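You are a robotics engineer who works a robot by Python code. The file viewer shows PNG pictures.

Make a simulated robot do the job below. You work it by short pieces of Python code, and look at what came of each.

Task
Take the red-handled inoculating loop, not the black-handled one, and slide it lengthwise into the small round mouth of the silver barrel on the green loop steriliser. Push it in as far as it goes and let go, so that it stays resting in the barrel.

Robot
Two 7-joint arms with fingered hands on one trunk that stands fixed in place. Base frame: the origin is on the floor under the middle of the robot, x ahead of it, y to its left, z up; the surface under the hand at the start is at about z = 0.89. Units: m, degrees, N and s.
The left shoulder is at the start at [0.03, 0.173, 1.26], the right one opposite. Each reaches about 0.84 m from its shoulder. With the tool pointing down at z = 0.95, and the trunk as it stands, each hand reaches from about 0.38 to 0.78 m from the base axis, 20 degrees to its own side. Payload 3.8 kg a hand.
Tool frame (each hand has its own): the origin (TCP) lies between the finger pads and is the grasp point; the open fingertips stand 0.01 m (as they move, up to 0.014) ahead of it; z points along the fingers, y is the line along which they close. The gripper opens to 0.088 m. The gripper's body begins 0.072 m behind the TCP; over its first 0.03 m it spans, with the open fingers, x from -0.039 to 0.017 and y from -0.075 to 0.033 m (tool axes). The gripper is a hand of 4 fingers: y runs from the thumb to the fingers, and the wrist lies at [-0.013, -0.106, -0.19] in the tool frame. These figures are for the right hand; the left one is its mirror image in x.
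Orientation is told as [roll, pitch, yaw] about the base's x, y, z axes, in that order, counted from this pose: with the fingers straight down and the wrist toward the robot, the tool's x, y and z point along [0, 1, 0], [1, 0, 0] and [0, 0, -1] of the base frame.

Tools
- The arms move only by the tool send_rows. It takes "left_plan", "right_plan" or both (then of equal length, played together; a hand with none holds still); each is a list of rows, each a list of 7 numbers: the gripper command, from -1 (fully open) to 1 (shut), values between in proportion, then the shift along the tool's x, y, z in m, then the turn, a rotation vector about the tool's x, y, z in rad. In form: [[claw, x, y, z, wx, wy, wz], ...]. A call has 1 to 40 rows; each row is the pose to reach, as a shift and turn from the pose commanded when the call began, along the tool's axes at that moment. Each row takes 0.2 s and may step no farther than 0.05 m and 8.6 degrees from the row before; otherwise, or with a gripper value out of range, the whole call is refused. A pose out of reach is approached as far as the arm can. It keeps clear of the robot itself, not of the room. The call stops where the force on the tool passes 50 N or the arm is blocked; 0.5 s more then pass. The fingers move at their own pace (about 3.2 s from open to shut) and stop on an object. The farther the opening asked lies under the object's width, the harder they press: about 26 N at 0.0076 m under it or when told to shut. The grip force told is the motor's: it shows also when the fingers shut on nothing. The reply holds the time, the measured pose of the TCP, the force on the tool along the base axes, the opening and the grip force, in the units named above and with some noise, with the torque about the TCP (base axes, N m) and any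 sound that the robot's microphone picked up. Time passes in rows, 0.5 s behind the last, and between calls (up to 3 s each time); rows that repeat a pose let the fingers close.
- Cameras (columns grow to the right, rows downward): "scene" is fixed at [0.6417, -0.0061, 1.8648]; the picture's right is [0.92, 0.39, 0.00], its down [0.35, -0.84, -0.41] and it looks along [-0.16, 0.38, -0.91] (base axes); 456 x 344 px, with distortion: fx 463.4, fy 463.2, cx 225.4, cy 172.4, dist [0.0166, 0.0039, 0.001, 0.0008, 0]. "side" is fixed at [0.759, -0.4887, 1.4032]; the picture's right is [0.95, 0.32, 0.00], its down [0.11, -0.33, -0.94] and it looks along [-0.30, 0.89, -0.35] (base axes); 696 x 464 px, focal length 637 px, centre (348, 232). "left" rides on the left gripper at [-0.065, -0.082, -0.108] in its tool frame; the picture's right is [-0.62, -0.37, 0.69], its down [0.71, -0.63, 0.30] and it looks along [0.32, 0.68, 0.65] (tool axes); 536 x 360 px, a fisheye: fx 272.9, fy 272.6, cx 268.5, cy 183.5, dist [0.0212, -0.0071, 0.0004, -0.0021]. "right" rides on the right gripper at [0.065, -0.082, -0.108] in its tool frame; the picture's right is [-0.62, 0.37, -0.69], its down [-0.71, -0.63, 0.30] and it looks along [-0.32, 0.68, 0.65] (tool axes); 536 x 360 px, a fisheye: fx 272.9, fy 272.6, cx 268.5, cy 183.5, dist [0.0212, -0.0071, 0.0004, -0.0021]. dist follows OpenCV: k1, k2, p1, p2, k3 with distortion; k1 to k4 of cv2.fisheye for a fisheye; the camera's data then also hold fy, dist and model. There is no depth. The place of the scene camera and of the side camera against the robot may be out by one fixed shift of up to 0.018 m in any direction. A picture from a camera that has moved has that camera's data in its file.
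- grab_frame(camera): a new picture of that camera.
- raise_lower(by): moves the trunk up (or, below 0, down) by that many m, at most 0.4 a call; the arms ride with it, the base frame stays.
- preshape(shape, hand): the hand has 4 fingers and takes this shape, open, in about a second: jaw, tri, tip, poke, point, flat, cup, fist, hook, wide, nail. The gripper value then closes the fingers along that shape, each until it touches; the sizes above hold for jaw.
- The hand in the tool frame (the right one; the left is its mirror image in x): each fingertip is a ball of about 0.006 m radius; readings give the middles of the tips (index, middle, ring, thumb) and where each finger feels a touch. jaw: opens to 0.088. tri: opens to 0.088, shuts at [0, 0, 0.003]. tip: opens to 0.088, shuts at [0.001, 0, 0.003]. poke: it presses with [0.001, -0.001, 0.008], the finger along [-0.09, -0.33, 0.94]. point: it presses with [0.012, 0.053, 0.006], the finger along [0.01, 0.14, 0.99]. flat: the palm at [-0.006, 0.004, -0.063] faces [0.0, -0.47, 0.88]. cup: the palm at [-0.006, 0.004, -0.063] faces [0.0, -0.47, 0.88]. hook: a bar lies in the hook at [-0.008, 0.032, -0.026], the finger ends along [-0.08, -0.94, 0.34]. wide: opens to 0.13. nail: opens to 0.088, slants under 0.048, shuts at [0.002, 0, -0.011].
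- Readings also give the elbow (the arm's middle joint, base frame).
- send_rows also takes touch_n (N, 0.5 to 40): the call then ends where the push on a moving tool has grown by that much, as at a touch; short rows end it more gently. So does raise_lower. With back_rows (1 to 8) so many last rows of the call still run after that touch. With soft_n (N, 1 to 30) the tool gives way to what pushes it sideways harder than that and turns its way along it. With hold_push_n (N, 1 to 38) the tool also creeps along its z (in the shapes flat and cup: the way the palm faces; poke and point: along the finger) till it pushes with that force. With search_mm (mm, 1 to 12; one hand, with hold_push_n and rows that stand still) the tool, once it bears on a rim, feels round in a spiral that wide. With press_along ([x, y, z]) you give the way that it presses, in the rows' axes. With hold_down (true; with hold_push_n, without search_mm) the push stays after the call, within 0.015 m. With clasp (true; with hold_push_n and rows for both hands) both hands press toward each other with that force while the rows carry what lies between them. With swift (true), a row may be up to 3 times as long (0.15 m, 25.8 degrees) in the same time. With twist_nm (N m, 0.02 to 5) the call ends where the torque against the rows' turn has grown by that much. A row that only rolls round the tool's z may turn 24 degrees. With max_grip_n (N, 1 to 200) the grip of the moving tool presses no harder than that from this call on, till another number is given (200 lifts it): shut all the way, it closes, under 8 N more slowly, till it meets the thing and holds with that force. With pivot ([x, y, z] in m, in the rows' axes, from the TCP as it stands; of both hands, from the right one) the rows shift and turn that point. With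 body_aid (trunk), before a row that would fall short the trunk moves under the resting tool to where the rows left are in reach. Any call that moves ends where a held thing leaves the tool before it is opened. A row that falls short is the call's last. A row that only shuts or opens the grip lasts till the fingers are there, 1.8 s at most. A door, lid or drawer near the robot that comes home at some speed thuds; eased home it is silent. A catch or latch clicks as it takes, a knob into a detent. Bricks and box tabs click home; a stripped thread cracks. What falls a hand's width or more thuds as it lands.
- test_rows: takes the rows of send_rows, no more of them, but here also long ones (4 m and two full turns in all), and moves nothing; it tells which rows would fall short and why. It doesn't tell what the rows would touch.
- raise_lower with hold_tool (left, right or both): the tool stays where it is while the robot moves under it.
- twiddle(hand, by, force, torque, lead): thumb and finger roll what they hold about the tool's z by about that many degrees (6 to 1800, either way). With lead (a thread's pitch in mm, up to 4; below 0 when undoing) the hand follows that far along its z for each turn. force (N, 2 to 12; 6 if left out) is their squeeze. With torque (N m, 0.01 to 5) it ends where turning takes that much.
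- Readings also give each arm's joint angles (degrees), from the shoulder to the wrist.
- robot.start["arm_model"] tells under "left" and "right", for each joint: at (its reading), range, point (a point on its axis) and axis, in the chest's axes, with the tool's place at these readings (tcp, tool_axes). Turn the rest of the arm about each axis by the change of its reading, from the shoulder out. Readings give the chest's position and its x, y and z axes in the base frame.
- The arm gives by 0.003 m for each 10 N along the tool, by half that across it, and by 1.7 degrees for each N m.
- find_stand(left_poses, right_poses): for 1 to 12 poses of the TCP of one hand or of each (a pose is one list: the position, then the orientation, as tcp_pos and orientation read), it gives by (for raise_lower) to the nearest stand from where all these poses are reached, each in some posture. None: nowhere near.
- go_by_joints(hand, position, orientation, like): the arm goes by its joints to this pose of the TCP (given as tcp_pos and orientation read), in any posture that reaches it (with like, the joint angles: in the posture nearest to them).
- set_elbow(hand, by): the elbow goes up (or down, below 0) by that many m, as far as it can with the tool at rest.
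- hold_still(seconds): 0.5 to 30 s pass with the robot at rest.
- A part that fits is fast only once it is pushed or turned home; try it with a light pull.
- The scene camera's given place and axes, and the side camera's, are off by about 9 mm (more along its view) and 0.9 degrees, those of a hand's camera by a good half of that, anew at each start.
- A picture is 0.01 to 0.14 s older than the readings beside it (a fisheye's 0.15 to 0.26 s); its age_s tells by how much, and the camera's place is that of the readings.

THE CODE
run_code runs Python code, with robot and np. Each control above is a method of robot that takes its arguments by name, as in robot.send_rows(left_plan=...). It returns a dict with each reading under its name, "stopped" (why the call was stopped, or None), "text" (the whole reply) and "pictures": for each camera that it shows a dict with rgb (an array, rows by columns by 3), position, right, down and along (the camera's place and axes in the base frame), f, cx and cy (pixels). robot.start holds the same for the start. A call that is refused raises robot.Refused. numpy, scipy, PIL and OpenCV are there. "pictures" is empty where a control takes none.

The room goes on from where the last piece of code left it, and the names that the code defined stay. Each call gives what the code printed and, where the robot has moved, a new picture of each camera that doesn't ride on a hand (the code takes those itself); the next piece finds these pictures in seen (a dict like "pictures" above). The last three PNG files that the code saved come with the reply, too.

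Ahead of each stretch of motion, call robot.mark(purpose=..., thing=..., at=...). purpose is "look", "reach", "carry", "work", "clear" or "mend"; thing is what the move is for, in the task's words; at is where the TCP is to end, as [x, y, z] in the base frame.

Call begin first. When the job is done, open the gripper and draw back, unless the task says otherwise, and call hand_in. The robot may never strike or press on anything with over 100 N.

Request:
begin()

```text
The code runs in /workdir/runs/start0.
clock: 0.0
left_tcp_pos: [0.3505, 0.349, 1.3167]
left_orientation: [0.0, 0.1, -0.1]
left_ft_force: [0.1, 0.3, -0.1]
left_torque: [-0.03, 0.02, 0.02]
left_width: 0.0877
left_grip_force: 0.0
left_shape: jaw
left_fingertips: [[-0.0054, 0.0486, 0.0017], [0.0089, 0.0494, 0.0034], [0.0234, 0.0497, -0.0003], [-0.0006, -0.0504, 0.001]]
left_joint angles: [17.8, -18.0, -4.3, 118.8, -4.4, 37.8, -26.7]
left_elbow: [-0.0347, 0.2649, 1.5661]
right_tcp_pos: [0.5252, 0.0218, 1.2457]
right_orientation: [0.0, 0.1, -0.2]
right_ft_force: [-0.4, -0.4, 0.7]
right_torque: [0.01, 0.01, 0.0]
right_width: 0.0875
right_grip_force: 0.1
right_shape: jaw
right_fingertips: [[0.0047, 0.0493, 0.0016], [-0.0092, 0.0508, 0.0027], [-0.0236, 0.0494, -0.0002], [-0.0001, -0.0496, 0.0004]]
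right_joint angles: [-17.7, 32.2, 17.8, 97.0, -66.5, 47.1, 70.3]
right_elbow: [0.2177, -0.1981, 1.5238]
trunk travel left (down, up): [-0.267, 0.323]
chest position: [0.0004, -0.0, 1.2595]
chest axes: [[1.0, -0.0004, -0.0002], [0.0004, 1.0, -0.0001], [0.0002, 0.0001, 1.0]]
at 0 s; pictures: scene, side
```

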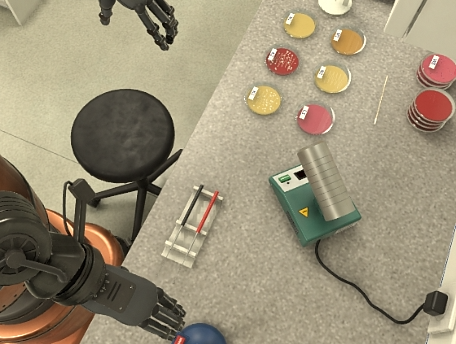

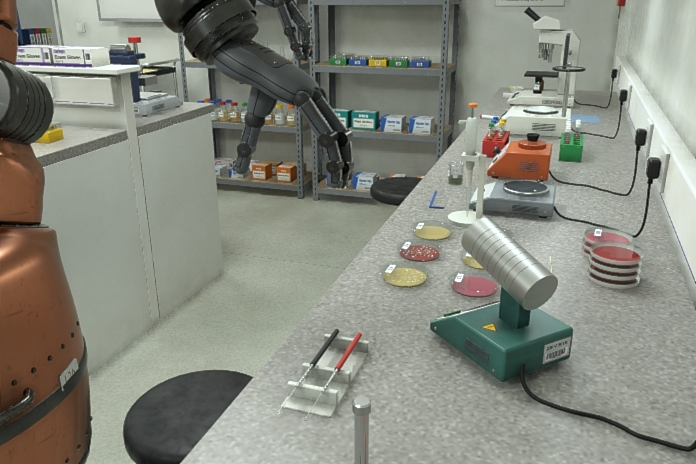

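```python
from PIL import Image
import cv2, json
print(robot.start.keys())
print(robot.start['arm_model'])
P={}
for c in ['scene','side','left','right']:
    r=robot.grab_frame(camera=c)
    p=r['pictures'][c]; P[c]=p
    print(c,{k:v for k,v in p.items() if k!='rgb'})
    Image.fromarray(p['rgb']).save(f'{c}0.png')
def crop(p,box,s,name):
    im=Image.fromarray(p['rgb'] if isinstance(p,dict) else p).crop(box)
    im=im.resize((int(im.width*s),int(im.height*s)),Image.BICUBIC); im.save(name)
crop(P['scene'],(140,120,380,290),5,'a.png')
crop(P['side'],(260,200,600,440),4,'b.png')
im=np.vstack([P['left']['rgb'],P['right']['rgb']]); crop(im,(0,0,536,720),1.6,'c.png')
```

```text
dict_keys(['stopped', 'text', 'clock', 'left_tcp_pos', 'left_orientation', 'left_ft_force', 'left_torque', 'left_width', 'left_grip_force', 'left_shape', 'left_fingertips', 'left_joint angles', 'left_elbow', 'right_tcp_pos', 'right_orientation', 'right_ft_force', 'right_torque', 'right_width', 'right_grip_force', 'right_shape', 'right_fingertips', 'right_joint angles', 'right_elbow', 'trunk travel left (down, up)', 'chest position', 'chest axes', 'pictures', 'arm_model'])
{'left': {'at': [17.76, -17.97, -4.31, 118.85, -4.43, 37.77, -26.67], 'range': [[-129.0, 129.0], [-84.0, 118.0], [-147.0, 147.0], [2.0, 147.0], [-164.0, 164.0], [-115.0, 115.0], [-172.0, 172.0]], 'point': [[0.0298, 0.1191, -0.1483], [0.0297, 0.1733, 0.0003], [0.0013, 0.1963, 0.0898], [-0.0338, 0.2658, 0.3046], [0.0591, 0.3069, 0.3075], [0.2439, 0.3625, 0.2464], [0.286, 0.3625, 0.1905]], 'axis': [[-0.0002, 0.3428, 0.9394], [-0.3049, 0.8947, -0.3266], [0.294, -0.2377, -0.9258], [-0.3722, 0.8637, -0.34], [-0.913, -0.2746, 0.3018], [-0.3582, 0.8937, -0.2702], [-0.602, 0.0002, 0.7985]], 'slides': [False, False, False, False, False, False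, False], 'tcp': [0.3498, 0.3499, 0.0566], 'tool_axes': [[0.0003, 1.0, 0.0], [1.0, -0.0003, 0.0002], [0.0002, 0.0, -1.0]]}, 'right': {'at': [-17.72, 32.22, 17.76, 96.97, -66.46, 47.1, 70.29], 'range': [[-129.0, 129.0], [-84.0, 118.0], [-147.0, 147.0], [2.0, 147.0], [-164.0, 164.0], [-115.0, 115.0], [-172.0, 172.0]], 'point': [[0.0298, -0.1193, -0.1483], [0.0297, -0.1735, 0.0003], [0.0788, -0.1869, 0.0825], [0.2174, -0.1939, 0.2641], [0.2961, -0.1302, 0.2552], [0.4191, 0.0093, 0.1755], [0.4613, 0.0092, 0.1196]], 'axis': [[0.0002, 0.343, -0.9394], [-0.3045, 0.8948, 0.3266], [0.5077, -0.1377, 0.8505], [-0.5358, 0.7225, 0.4369], [0.6081, 0.6892, -0.3941], [-0.751, 0.3385, -0.5669], [0.6025, -0.0001, -0.7982]], 'slides': [False, False, False, False, False, False, False], 'tcp': [0.5252, 0.0219, -0.0142], 'tool_axes': [[0.0011, 1.0, 0.0006], [1.0, -0.0011, 0.0008], [0.0008, 0.0006, -1.0]]}}
scene {'position': array([ 0.6417, -0.0061,  1.8648]), 'right': array([0.9217, 0.3879, 0.    ]), 'down': array([ 0.3536, -0.8402, -0.4112]), 'along': array([-0.1595,  0.379 , -0.9116]), 'f': 463.4, 'cx': 225.4, 'cy': 172.4, 'fy': 463.2, 'dist': array([0.0166, 0.0039, 0.001 , 0.0008, 0.    ]), 'model': 'radial', 'age_s': 0.073}
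side {'position': array([ 0.759 , -0.4887,  1.4032]), 'right': array([0.9466, 0.3226, 0.    ]), 'down': array([ 0.1133, -0.3326, -0.9362]), 'along': array([-0.302 ,  0.8862, -0.3514]), 'f': 637.4, 'cx': 348.0, 'cy': 232.0, 'age_s': 0.096}
left {'position': array([0.267 , 0.2859, 1.4239]), 'right': array([-0.3691, -0.6199, -0.6924]), 'down': array([-0.6292,  0.7151, -0.3047]), 'along': array([ 0.684 ,  0.3232, -0.654 ]), 'f': 272.9, 'cx': 268.5, 'cy': 183.5, 'fy': 272.6, 'dist': array([ 0.0212, -0.0071,  0.0004, -0.0021]), 'model': 'fisheye', 'age_s': 0.173}
right {'position': array([0.4427, 0.0866, 1.3542]), 'right': array([ 0.368 , -0.6222,  0.691 ]), 'down': array([-0.6317, -0.7126, -0.3052]), 'along': array([ 0.6823, -0.3242, -0.6553]), 'f': 272.9, 'cx': 268.5, 'cy': 183.5, 'fy': 272.6, 'dist': array([ 0.0212, -0.0071,  0.0004, -0.0021]), 'model': 'fisheye', 'age_s': 0.192}
at 0 s; pictures: a.png, b.png, c.png
```

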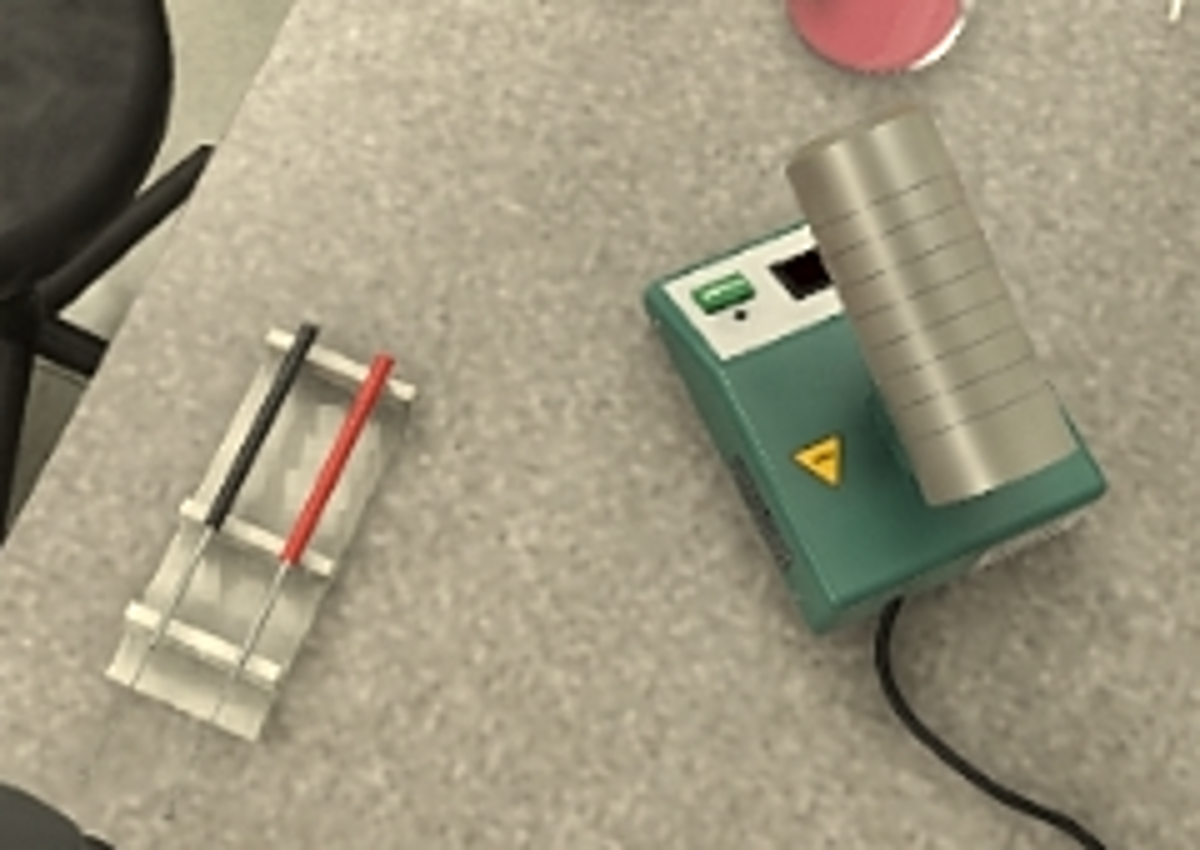

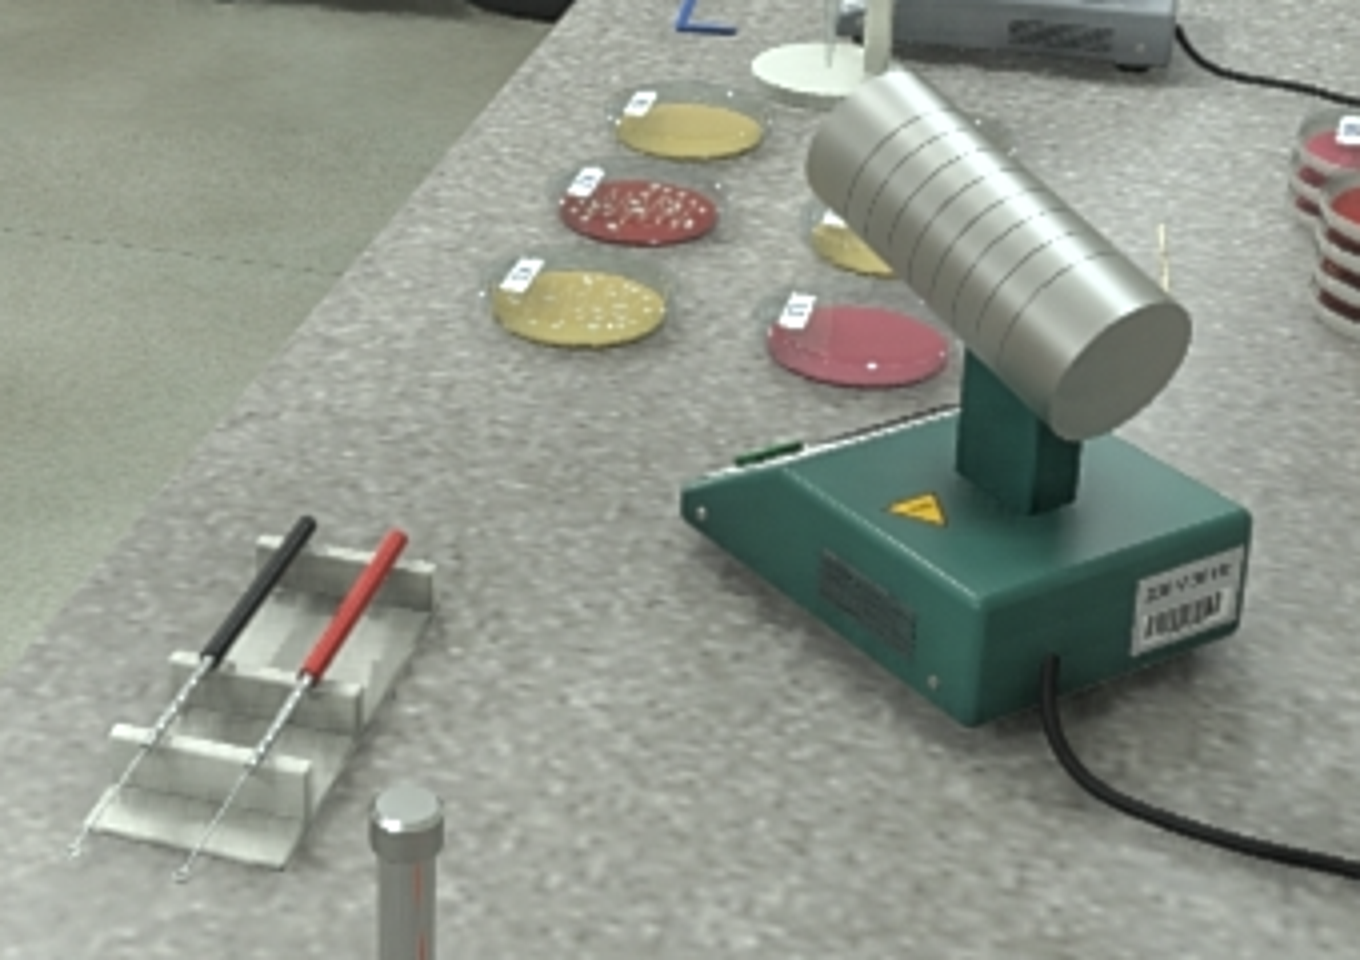

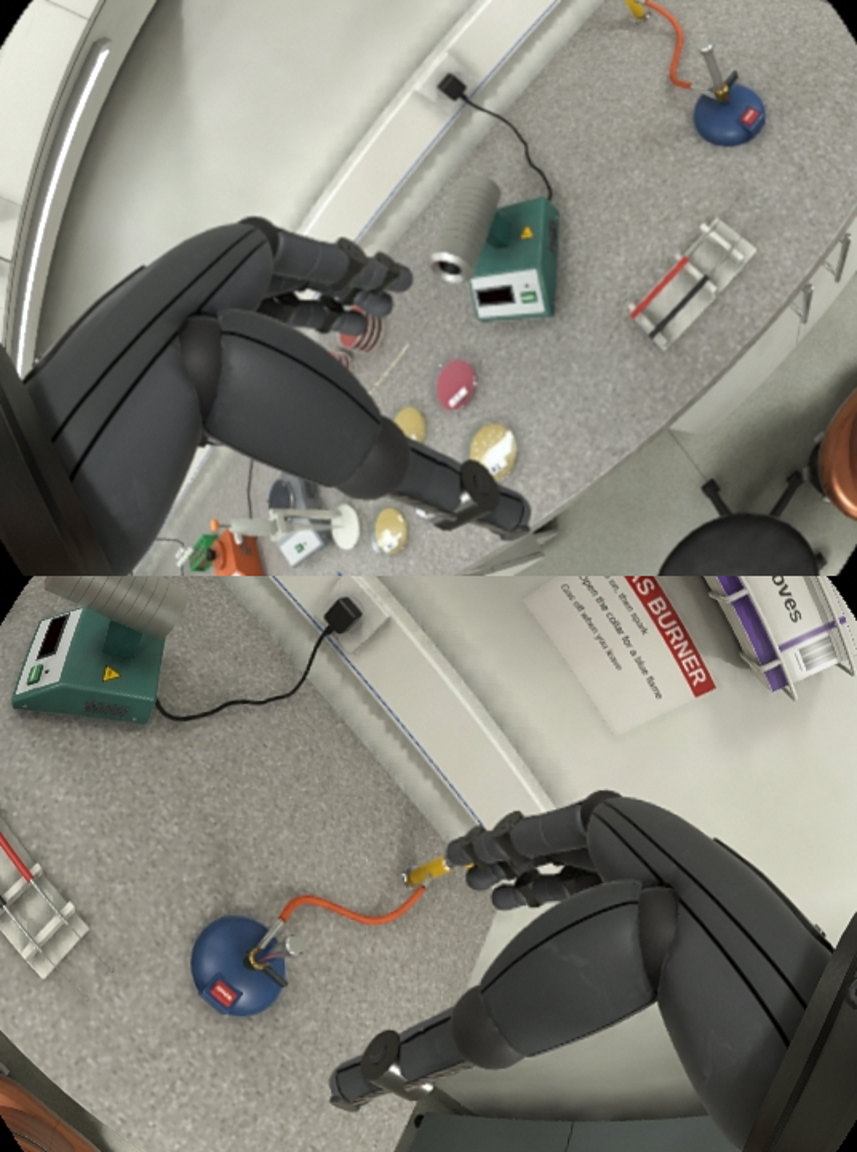

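```python
from scipy.spatial.transform import Rotation as Rot
from scipy.optimize import least_squares
def grab(c,n=8):
    acc=[];ps=[]
    for i in range(n):
        p=robot.grab_frame(camera=c)['pictures'][c]; acc.append(p['rgb'].astype(float)); ps.append(p)
    p=dict(p); p['rgb']=np.clip(np.mean(acc,0),0,255).astype(np.uint8)
    for k in ['position','right','down','along']: p[k]=np.mean([q[k] for q in ps],0)
    return p
def camR(p):
    R=np.array([p['right'],p['down'],p['along']]).T
    u,s,vt=np.linalg.svd(R); return u@vt
def Kof(p): return np.array([[p['f'],0,p['cx']],[0,p.get('fy',p['f']),p['cy']],[0,0,1.]])
def proj(p,X):
    X=np.atleast_2d(np.array(X,float)); Xc=(X-p['position'])@camR(p)
    x=Xc[:,0]/Xc[:,2]; y=Xc[:,1]/Xc[:,2]
    m=p.get('model')
    if m=='fisheye':
        r=np.hypot(Xc[:,0],Xc[:,1]); th=np.arctan2(r,Xc[:,2]); k=p['dist']
        td=th*(1+k[0]*th**2+k[1]*th**4+k[2]*th**6+k[3]*th**8)
        x=td*Xc[:,0]/r; y=td*Xc[:,1]/r
    elif m=='radial':
        k1,k2,p1,p2,k3=p['dist']; r2=x*x+y*y; f=1+k1*r2+k2*r2**2+k3*r2**3
        x,y=x*f+2*p1*x*y+p2*(r2+2*x*x), y*f+p1*(r2+2*y*y)+2*p2*x*y
    return np.stack([p['f']*x+p['cx'],p.get('fy',p['f'])*y+p['cy']],1)
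def ray(p,uv):
    uv=np.array(uv,float).reshape(1,1,2); m=p.get('model')
    if m=='fisheye': xy=cv2.fisheye.undistortPoints(uv,Kof(p),np.array(p['dist']))[0,0]
    elif m=='radial': xy=cv2.undistortPoints(uv,Kof(p),np.array(p['dist']))[0,0]
    else: xy=(uv[0,0]-[p['cx'],p['cy']])/p['f']
    d=camR(p)@np.array([xy[0],xy[1],1]); return d/np.linalg.norm(d)
def tri(obs):
    A=np.zeros((3,3));b=np.zeros(3)
    for p,uv in obs:
        d=ray(p,uv); M=np.eye(3)-np.outer(d,d); A+=M; b+=M@p['position']
    X=np.linalg.solve(A,b)
    return X,[np.round(proj(p,X)[0]-uv,1) for p,uv in obs]
def onz(p,uv,z):
    d=ray(p,uv); return p['position']+d*(z-p['position'][2])/d[2]
from PIL import ImageDraw
def gcrop(p,box,s,name,step=10,pts=None,gam=1.0):
    rgb=p['rgb']
    if gam!=1: rgb=(255*(rgb/255.)**gam).astype(np.uint8)
    im=Image.fromarray(rgb).crop(box)
    im=im.resize((int(im.width*s),int(im.height*s)),Image.BICUBIC); d=ImageDraw.Draw(im)
    for u in range((box[0]//step+1)*step,box[2],step):
        x=(u-box[0]+.5)*s; d.line([x,0,x,8],fill='yellow'); d.text((x+2,8),str(u),fill='yellow')
        for v in range((box[1]//step+1)*step,box[3],step):
            y=(v-box[1]+.5)*s; d.point([x,y],fill='cyan');d.point([x+1,y],fill='cyan');d.point([x,y+1],fill='blue')
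    for v in range((box[1]//step+1)*step,box[3],step):
        y=(v-box[1]+.5)*s; d.line([0,y,8,y],fill='yellow'); d.text((10,y-5),str(v),fill='yellow')
    if pts is not None:
        for u,v in pts:
            x=(u-box[0]+.5)*s;y=(v-box[1]+.5)*s; d.ellipse([x-1.5,y-1.5,x+1.5,y+1.5],fill='magenta')
    if name: im.save(name)
    return im
P={c:grab(c) for c in ['scene','side','left','right']}
gcrop(P['left'],(255,95,365,210),9,'a.png')
gcrop(P['left'],(385,125,485,225),10,'b.png')
gcrop(P['right'],(0,0,130,260),5,'c.png')
print(robot.grab_frame(camera='left')['text'])
```

```text
taken
at 0 s; pictures: a.png, b.png, c.png
```

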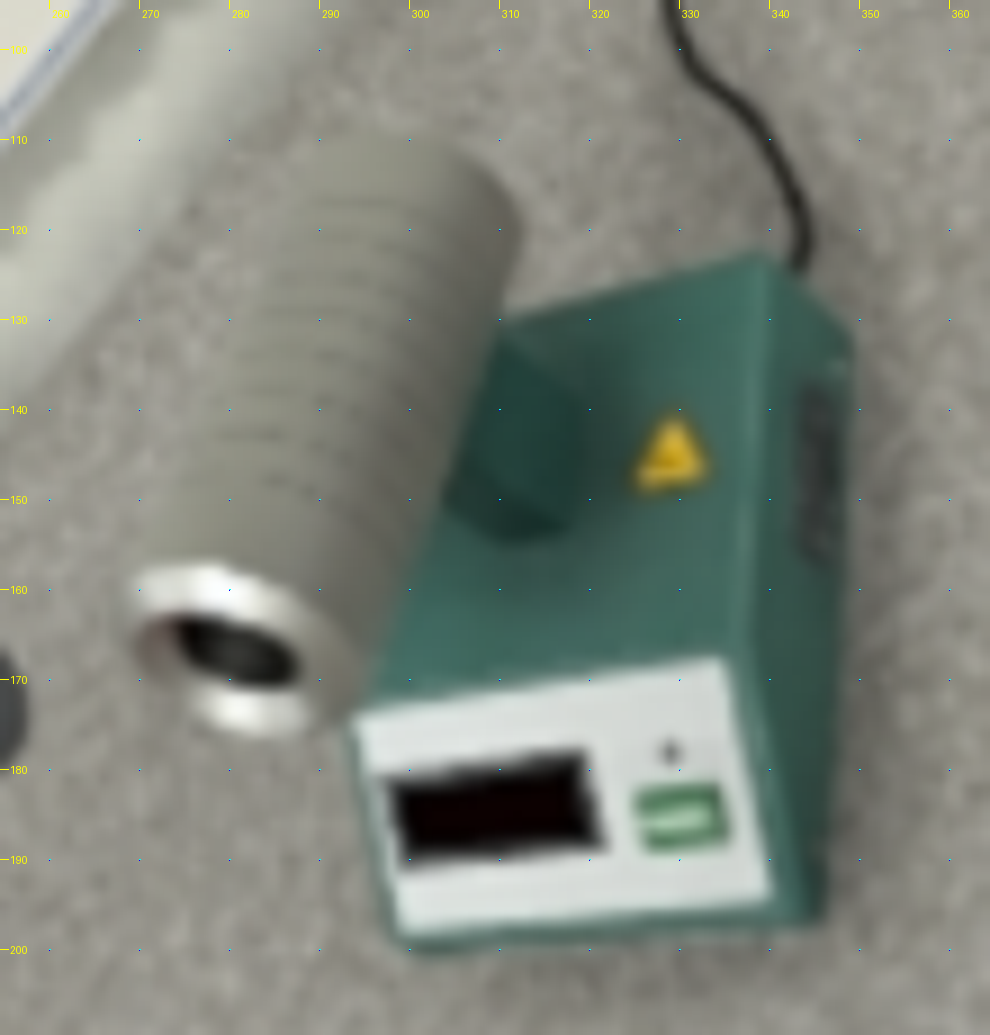

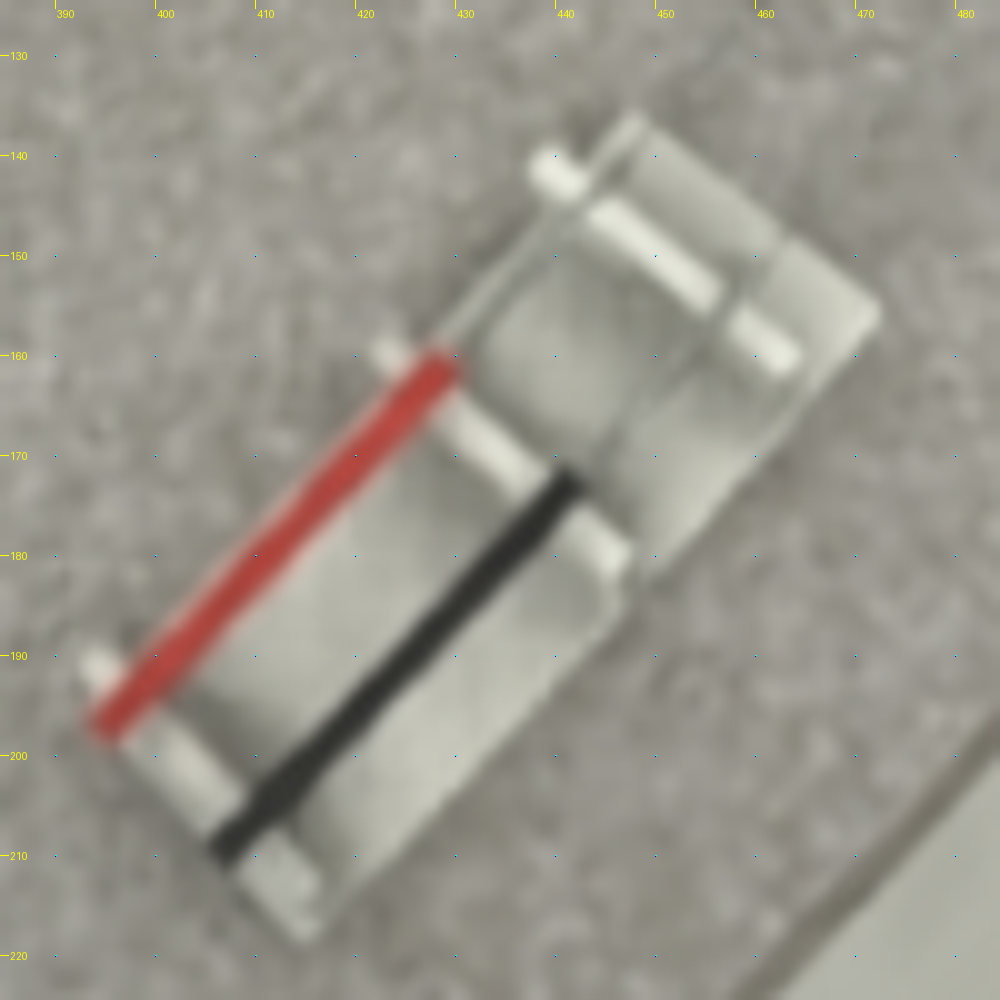

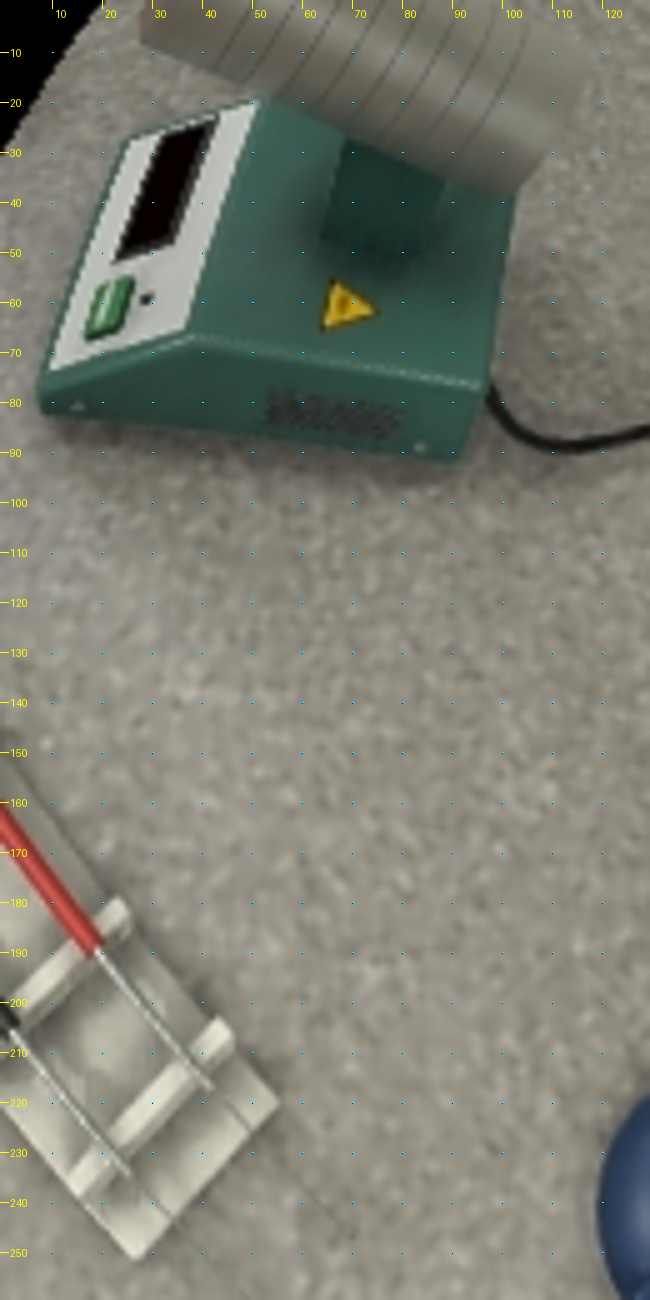

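```python
gcrop(P['scene'],(150,175,240,290),10,'a.png')
gcrop(P['side'],(270,320,380,430),10,'b.png')
gcrop(P['scene'],(260,132,370,255),9,'c.png')
```

```text
at 0 s; pictures: a.png, b.png, c.png
```

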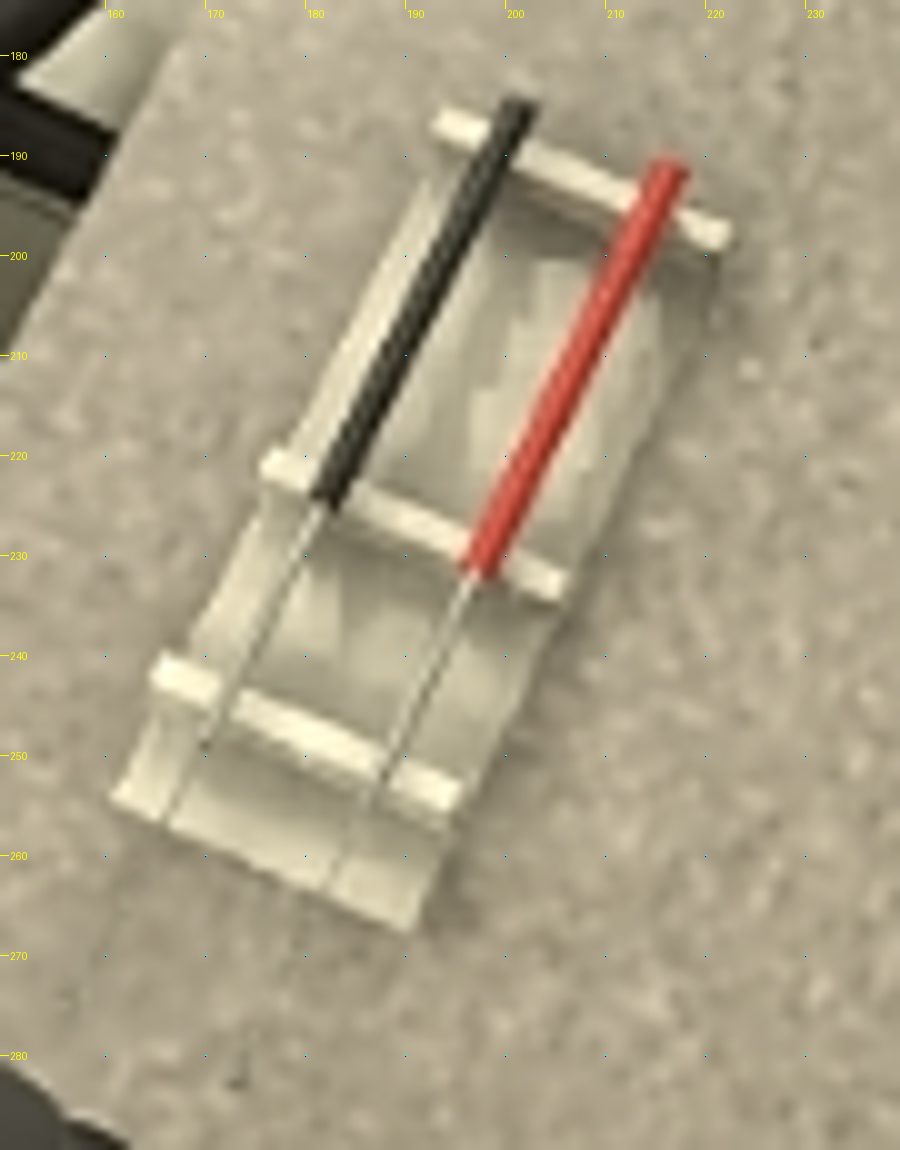

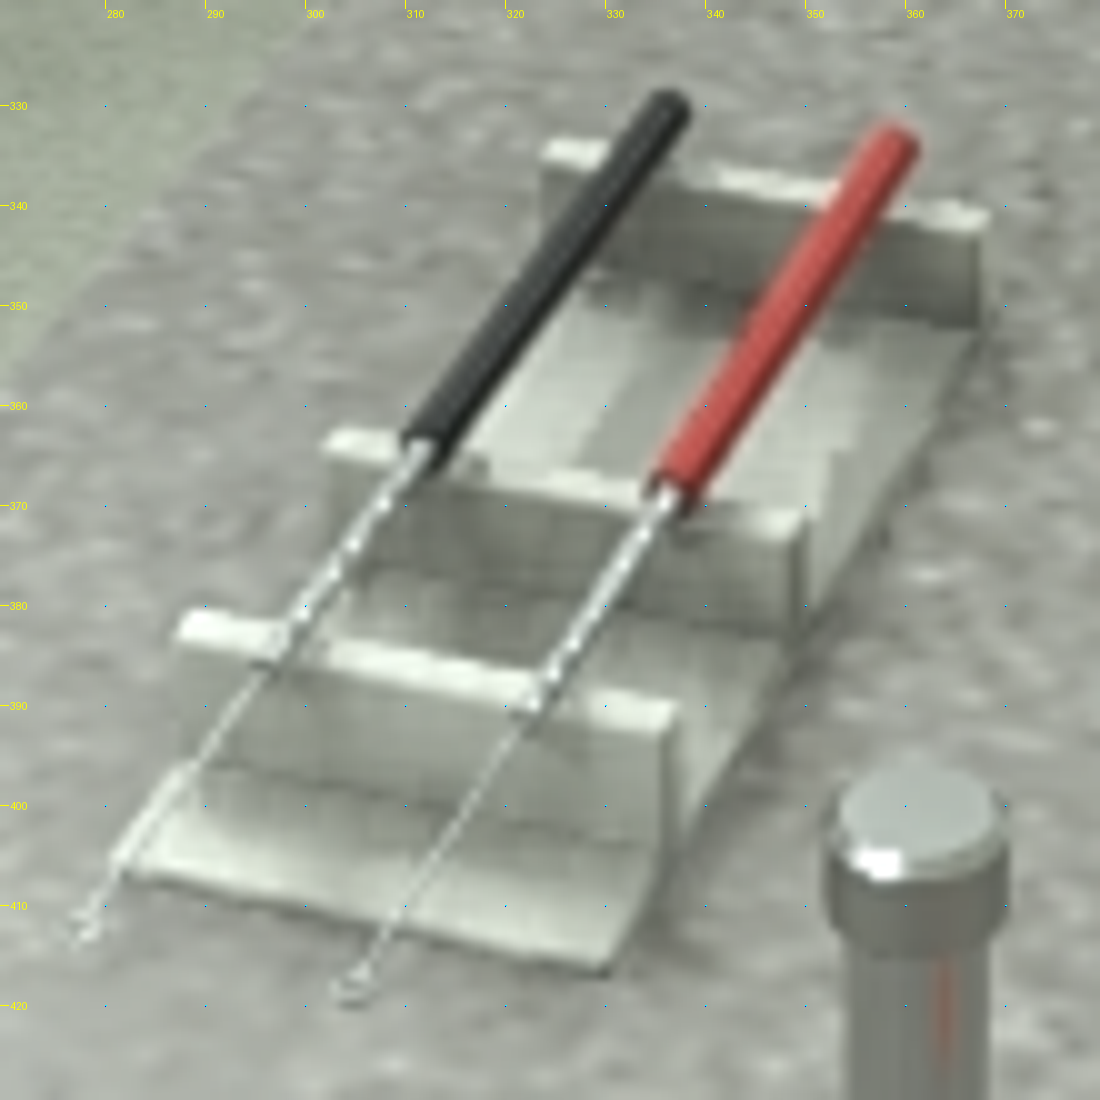

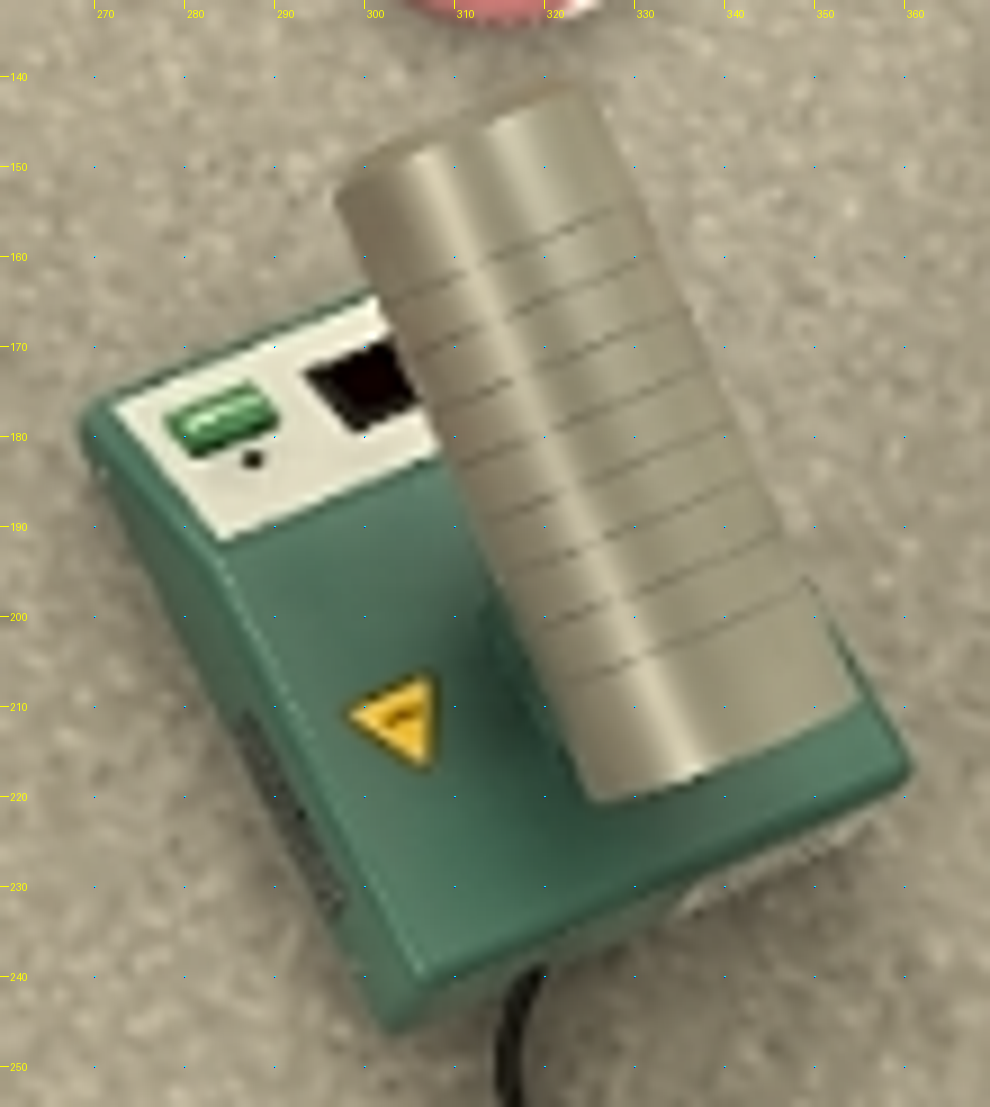

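```python
gcrop(P['side'],(420,205,585,390),6,'a.png')
gcrop(P['left'],(200,0,536,360),3.3,'b.png',step=20)
gcrop(P['scene'],(150,0,456,344),3.5,'c.png',step=20)
```

```text
at 0 s; pictures: a.png, b.png, c.png
```

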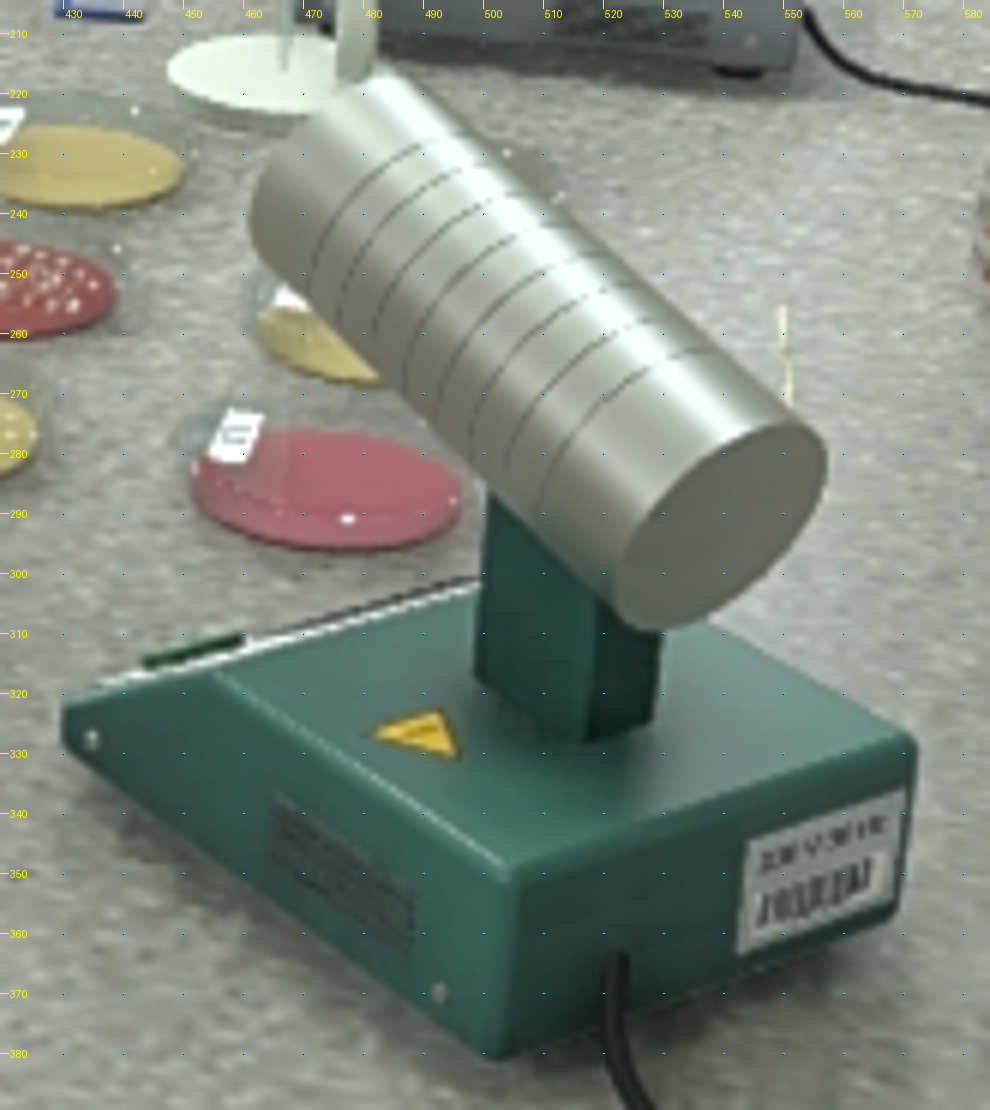

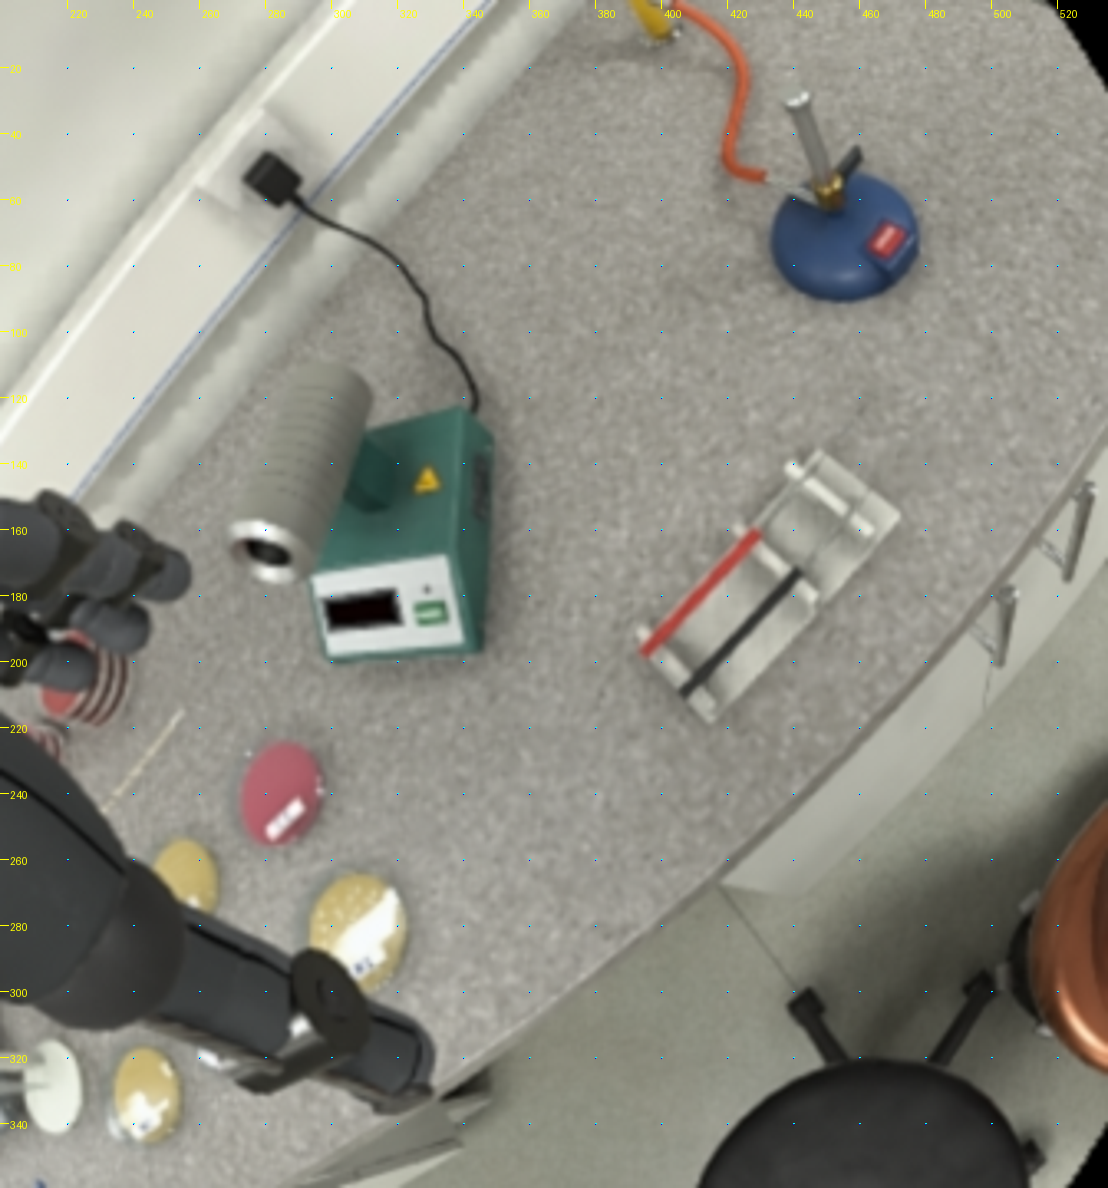

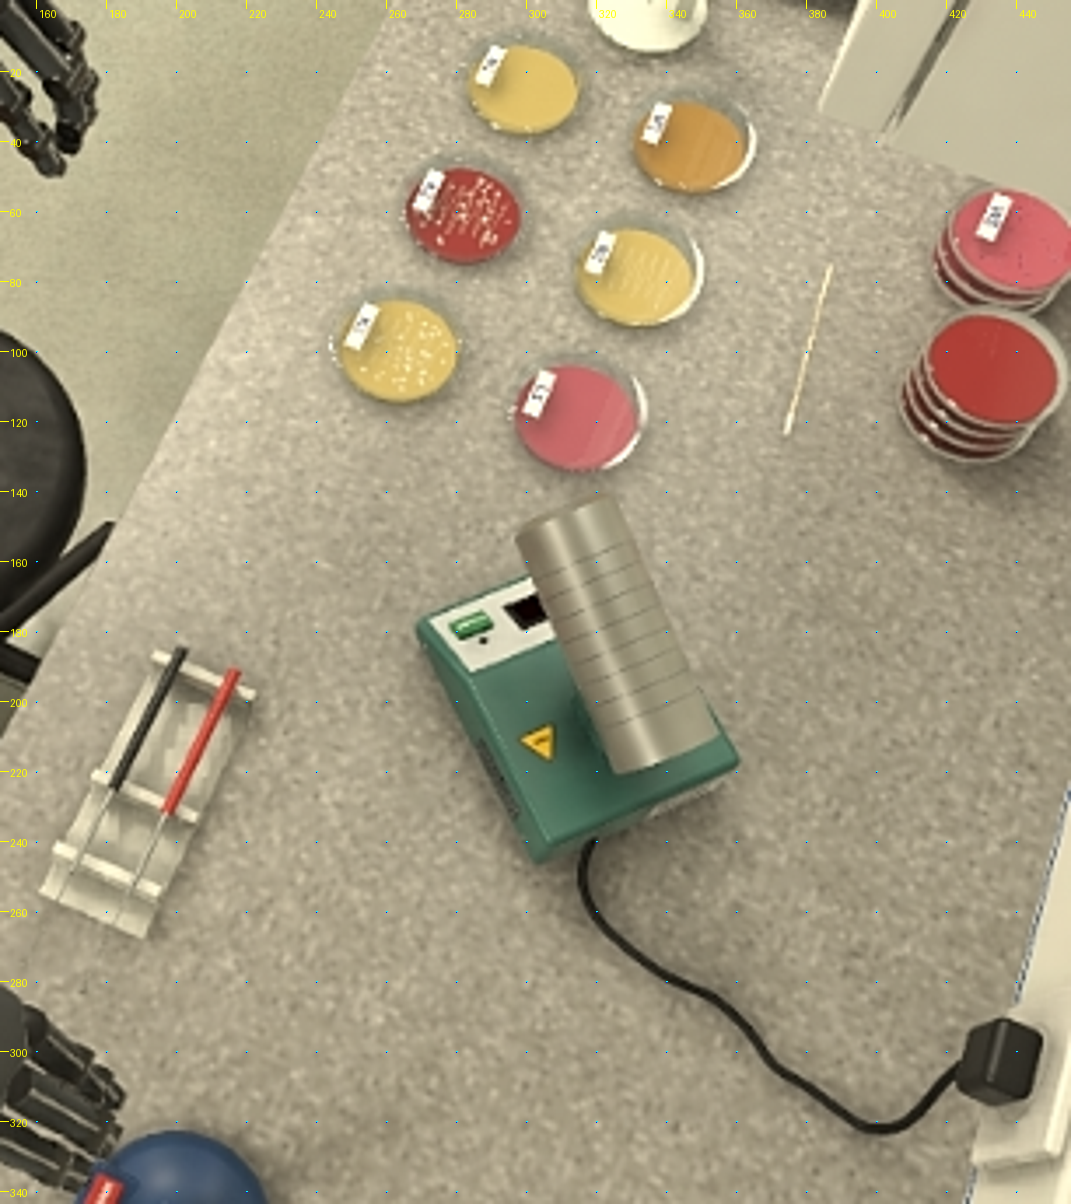

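```python
R0=np.array([[0,1,0],[1,0,0],[0,0,-1.]]).T
def Rof(o): return Rot.from_euler('xyz',o,degrees=True).as_matrix()@R0
def ori(R): return Rot.from_matrix(R@R0.T).as_euler('xyz',degrees=True)
S=robot.start
def tips(S,h): return np.array(S[h+'_tcp_pos'])+np.array(S[h+'_fingertips'])@Rof(S[h+'_orientation']).T
TL=tips(S,'left');TR=tips(S,'right')
def side_by(ims,name):
    W=sum(i.width for i in ims);H=max(i.height for i in ims);o=Image.new('RGB',(W,H));x=0
    for i in ims:o.paste(i,(x,0));x+=i.width
    o.save(name)
side_by([gcrop(P['scene'],(90,0,190,70),7,None,pts=proj(P['scene'],TL),gam=.6),gcrop(P['scene'],(120,280,200,344),7,None,pts=proj(P['scene'],TR),gam=.6)],'a.png')
gcrop(P['side'],(220,10,370,200),6,'b.png',pts=np.vstack([proj(P['side'],TL),proj(P['side'],TR)]),gam=.6)
side_by([gcrop(P['left'],(180,130,350,360),4,None,pts=proj(P['left'],TL),gam=.6),gcrop(P['right'],(190,130,360,360),4,None,pts=proj(P['right'],TR),gam=.6)],'c.png')
for c in P: print(c,proj(P[c],TL).round(1).tolist(),proj(P[c],TR).round(1).tolist())
```

```text
scene [[164.8, 66.7], [169.7, 60.2], [173.9, 51.3], [106.1, 42.6]] [[186.5, 333.6], [183.0, 344.9], [176.8, 355.7], [115.6, 305.6]]
side [[295.5, 61.3], [300.1, 61.6], [304.3, 57.9], [233.1, 58.1]] [[338.5, 183.6], [334.7, 189.2], [327.3, 190.3], [236.8, 173.8]]
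left [[254.9, 170.4], [243.7, 185.7], [227.4, 198.6], [321.2, 309.2]] [[395.9, -56.4], [400.5, -60.7], [405.3, -67.0], [456.3, -53.5]]
right [[-0.6, -6.5], [-2.1, -11.7], [6.7, -13.8], [197.4, 158.6]] [[283.3, 173.5], [295.0, 187.3], [309.5, 201.9], [218.6, 311.4]]
at 0 s; pictures: a.png, b.png, c.png
```

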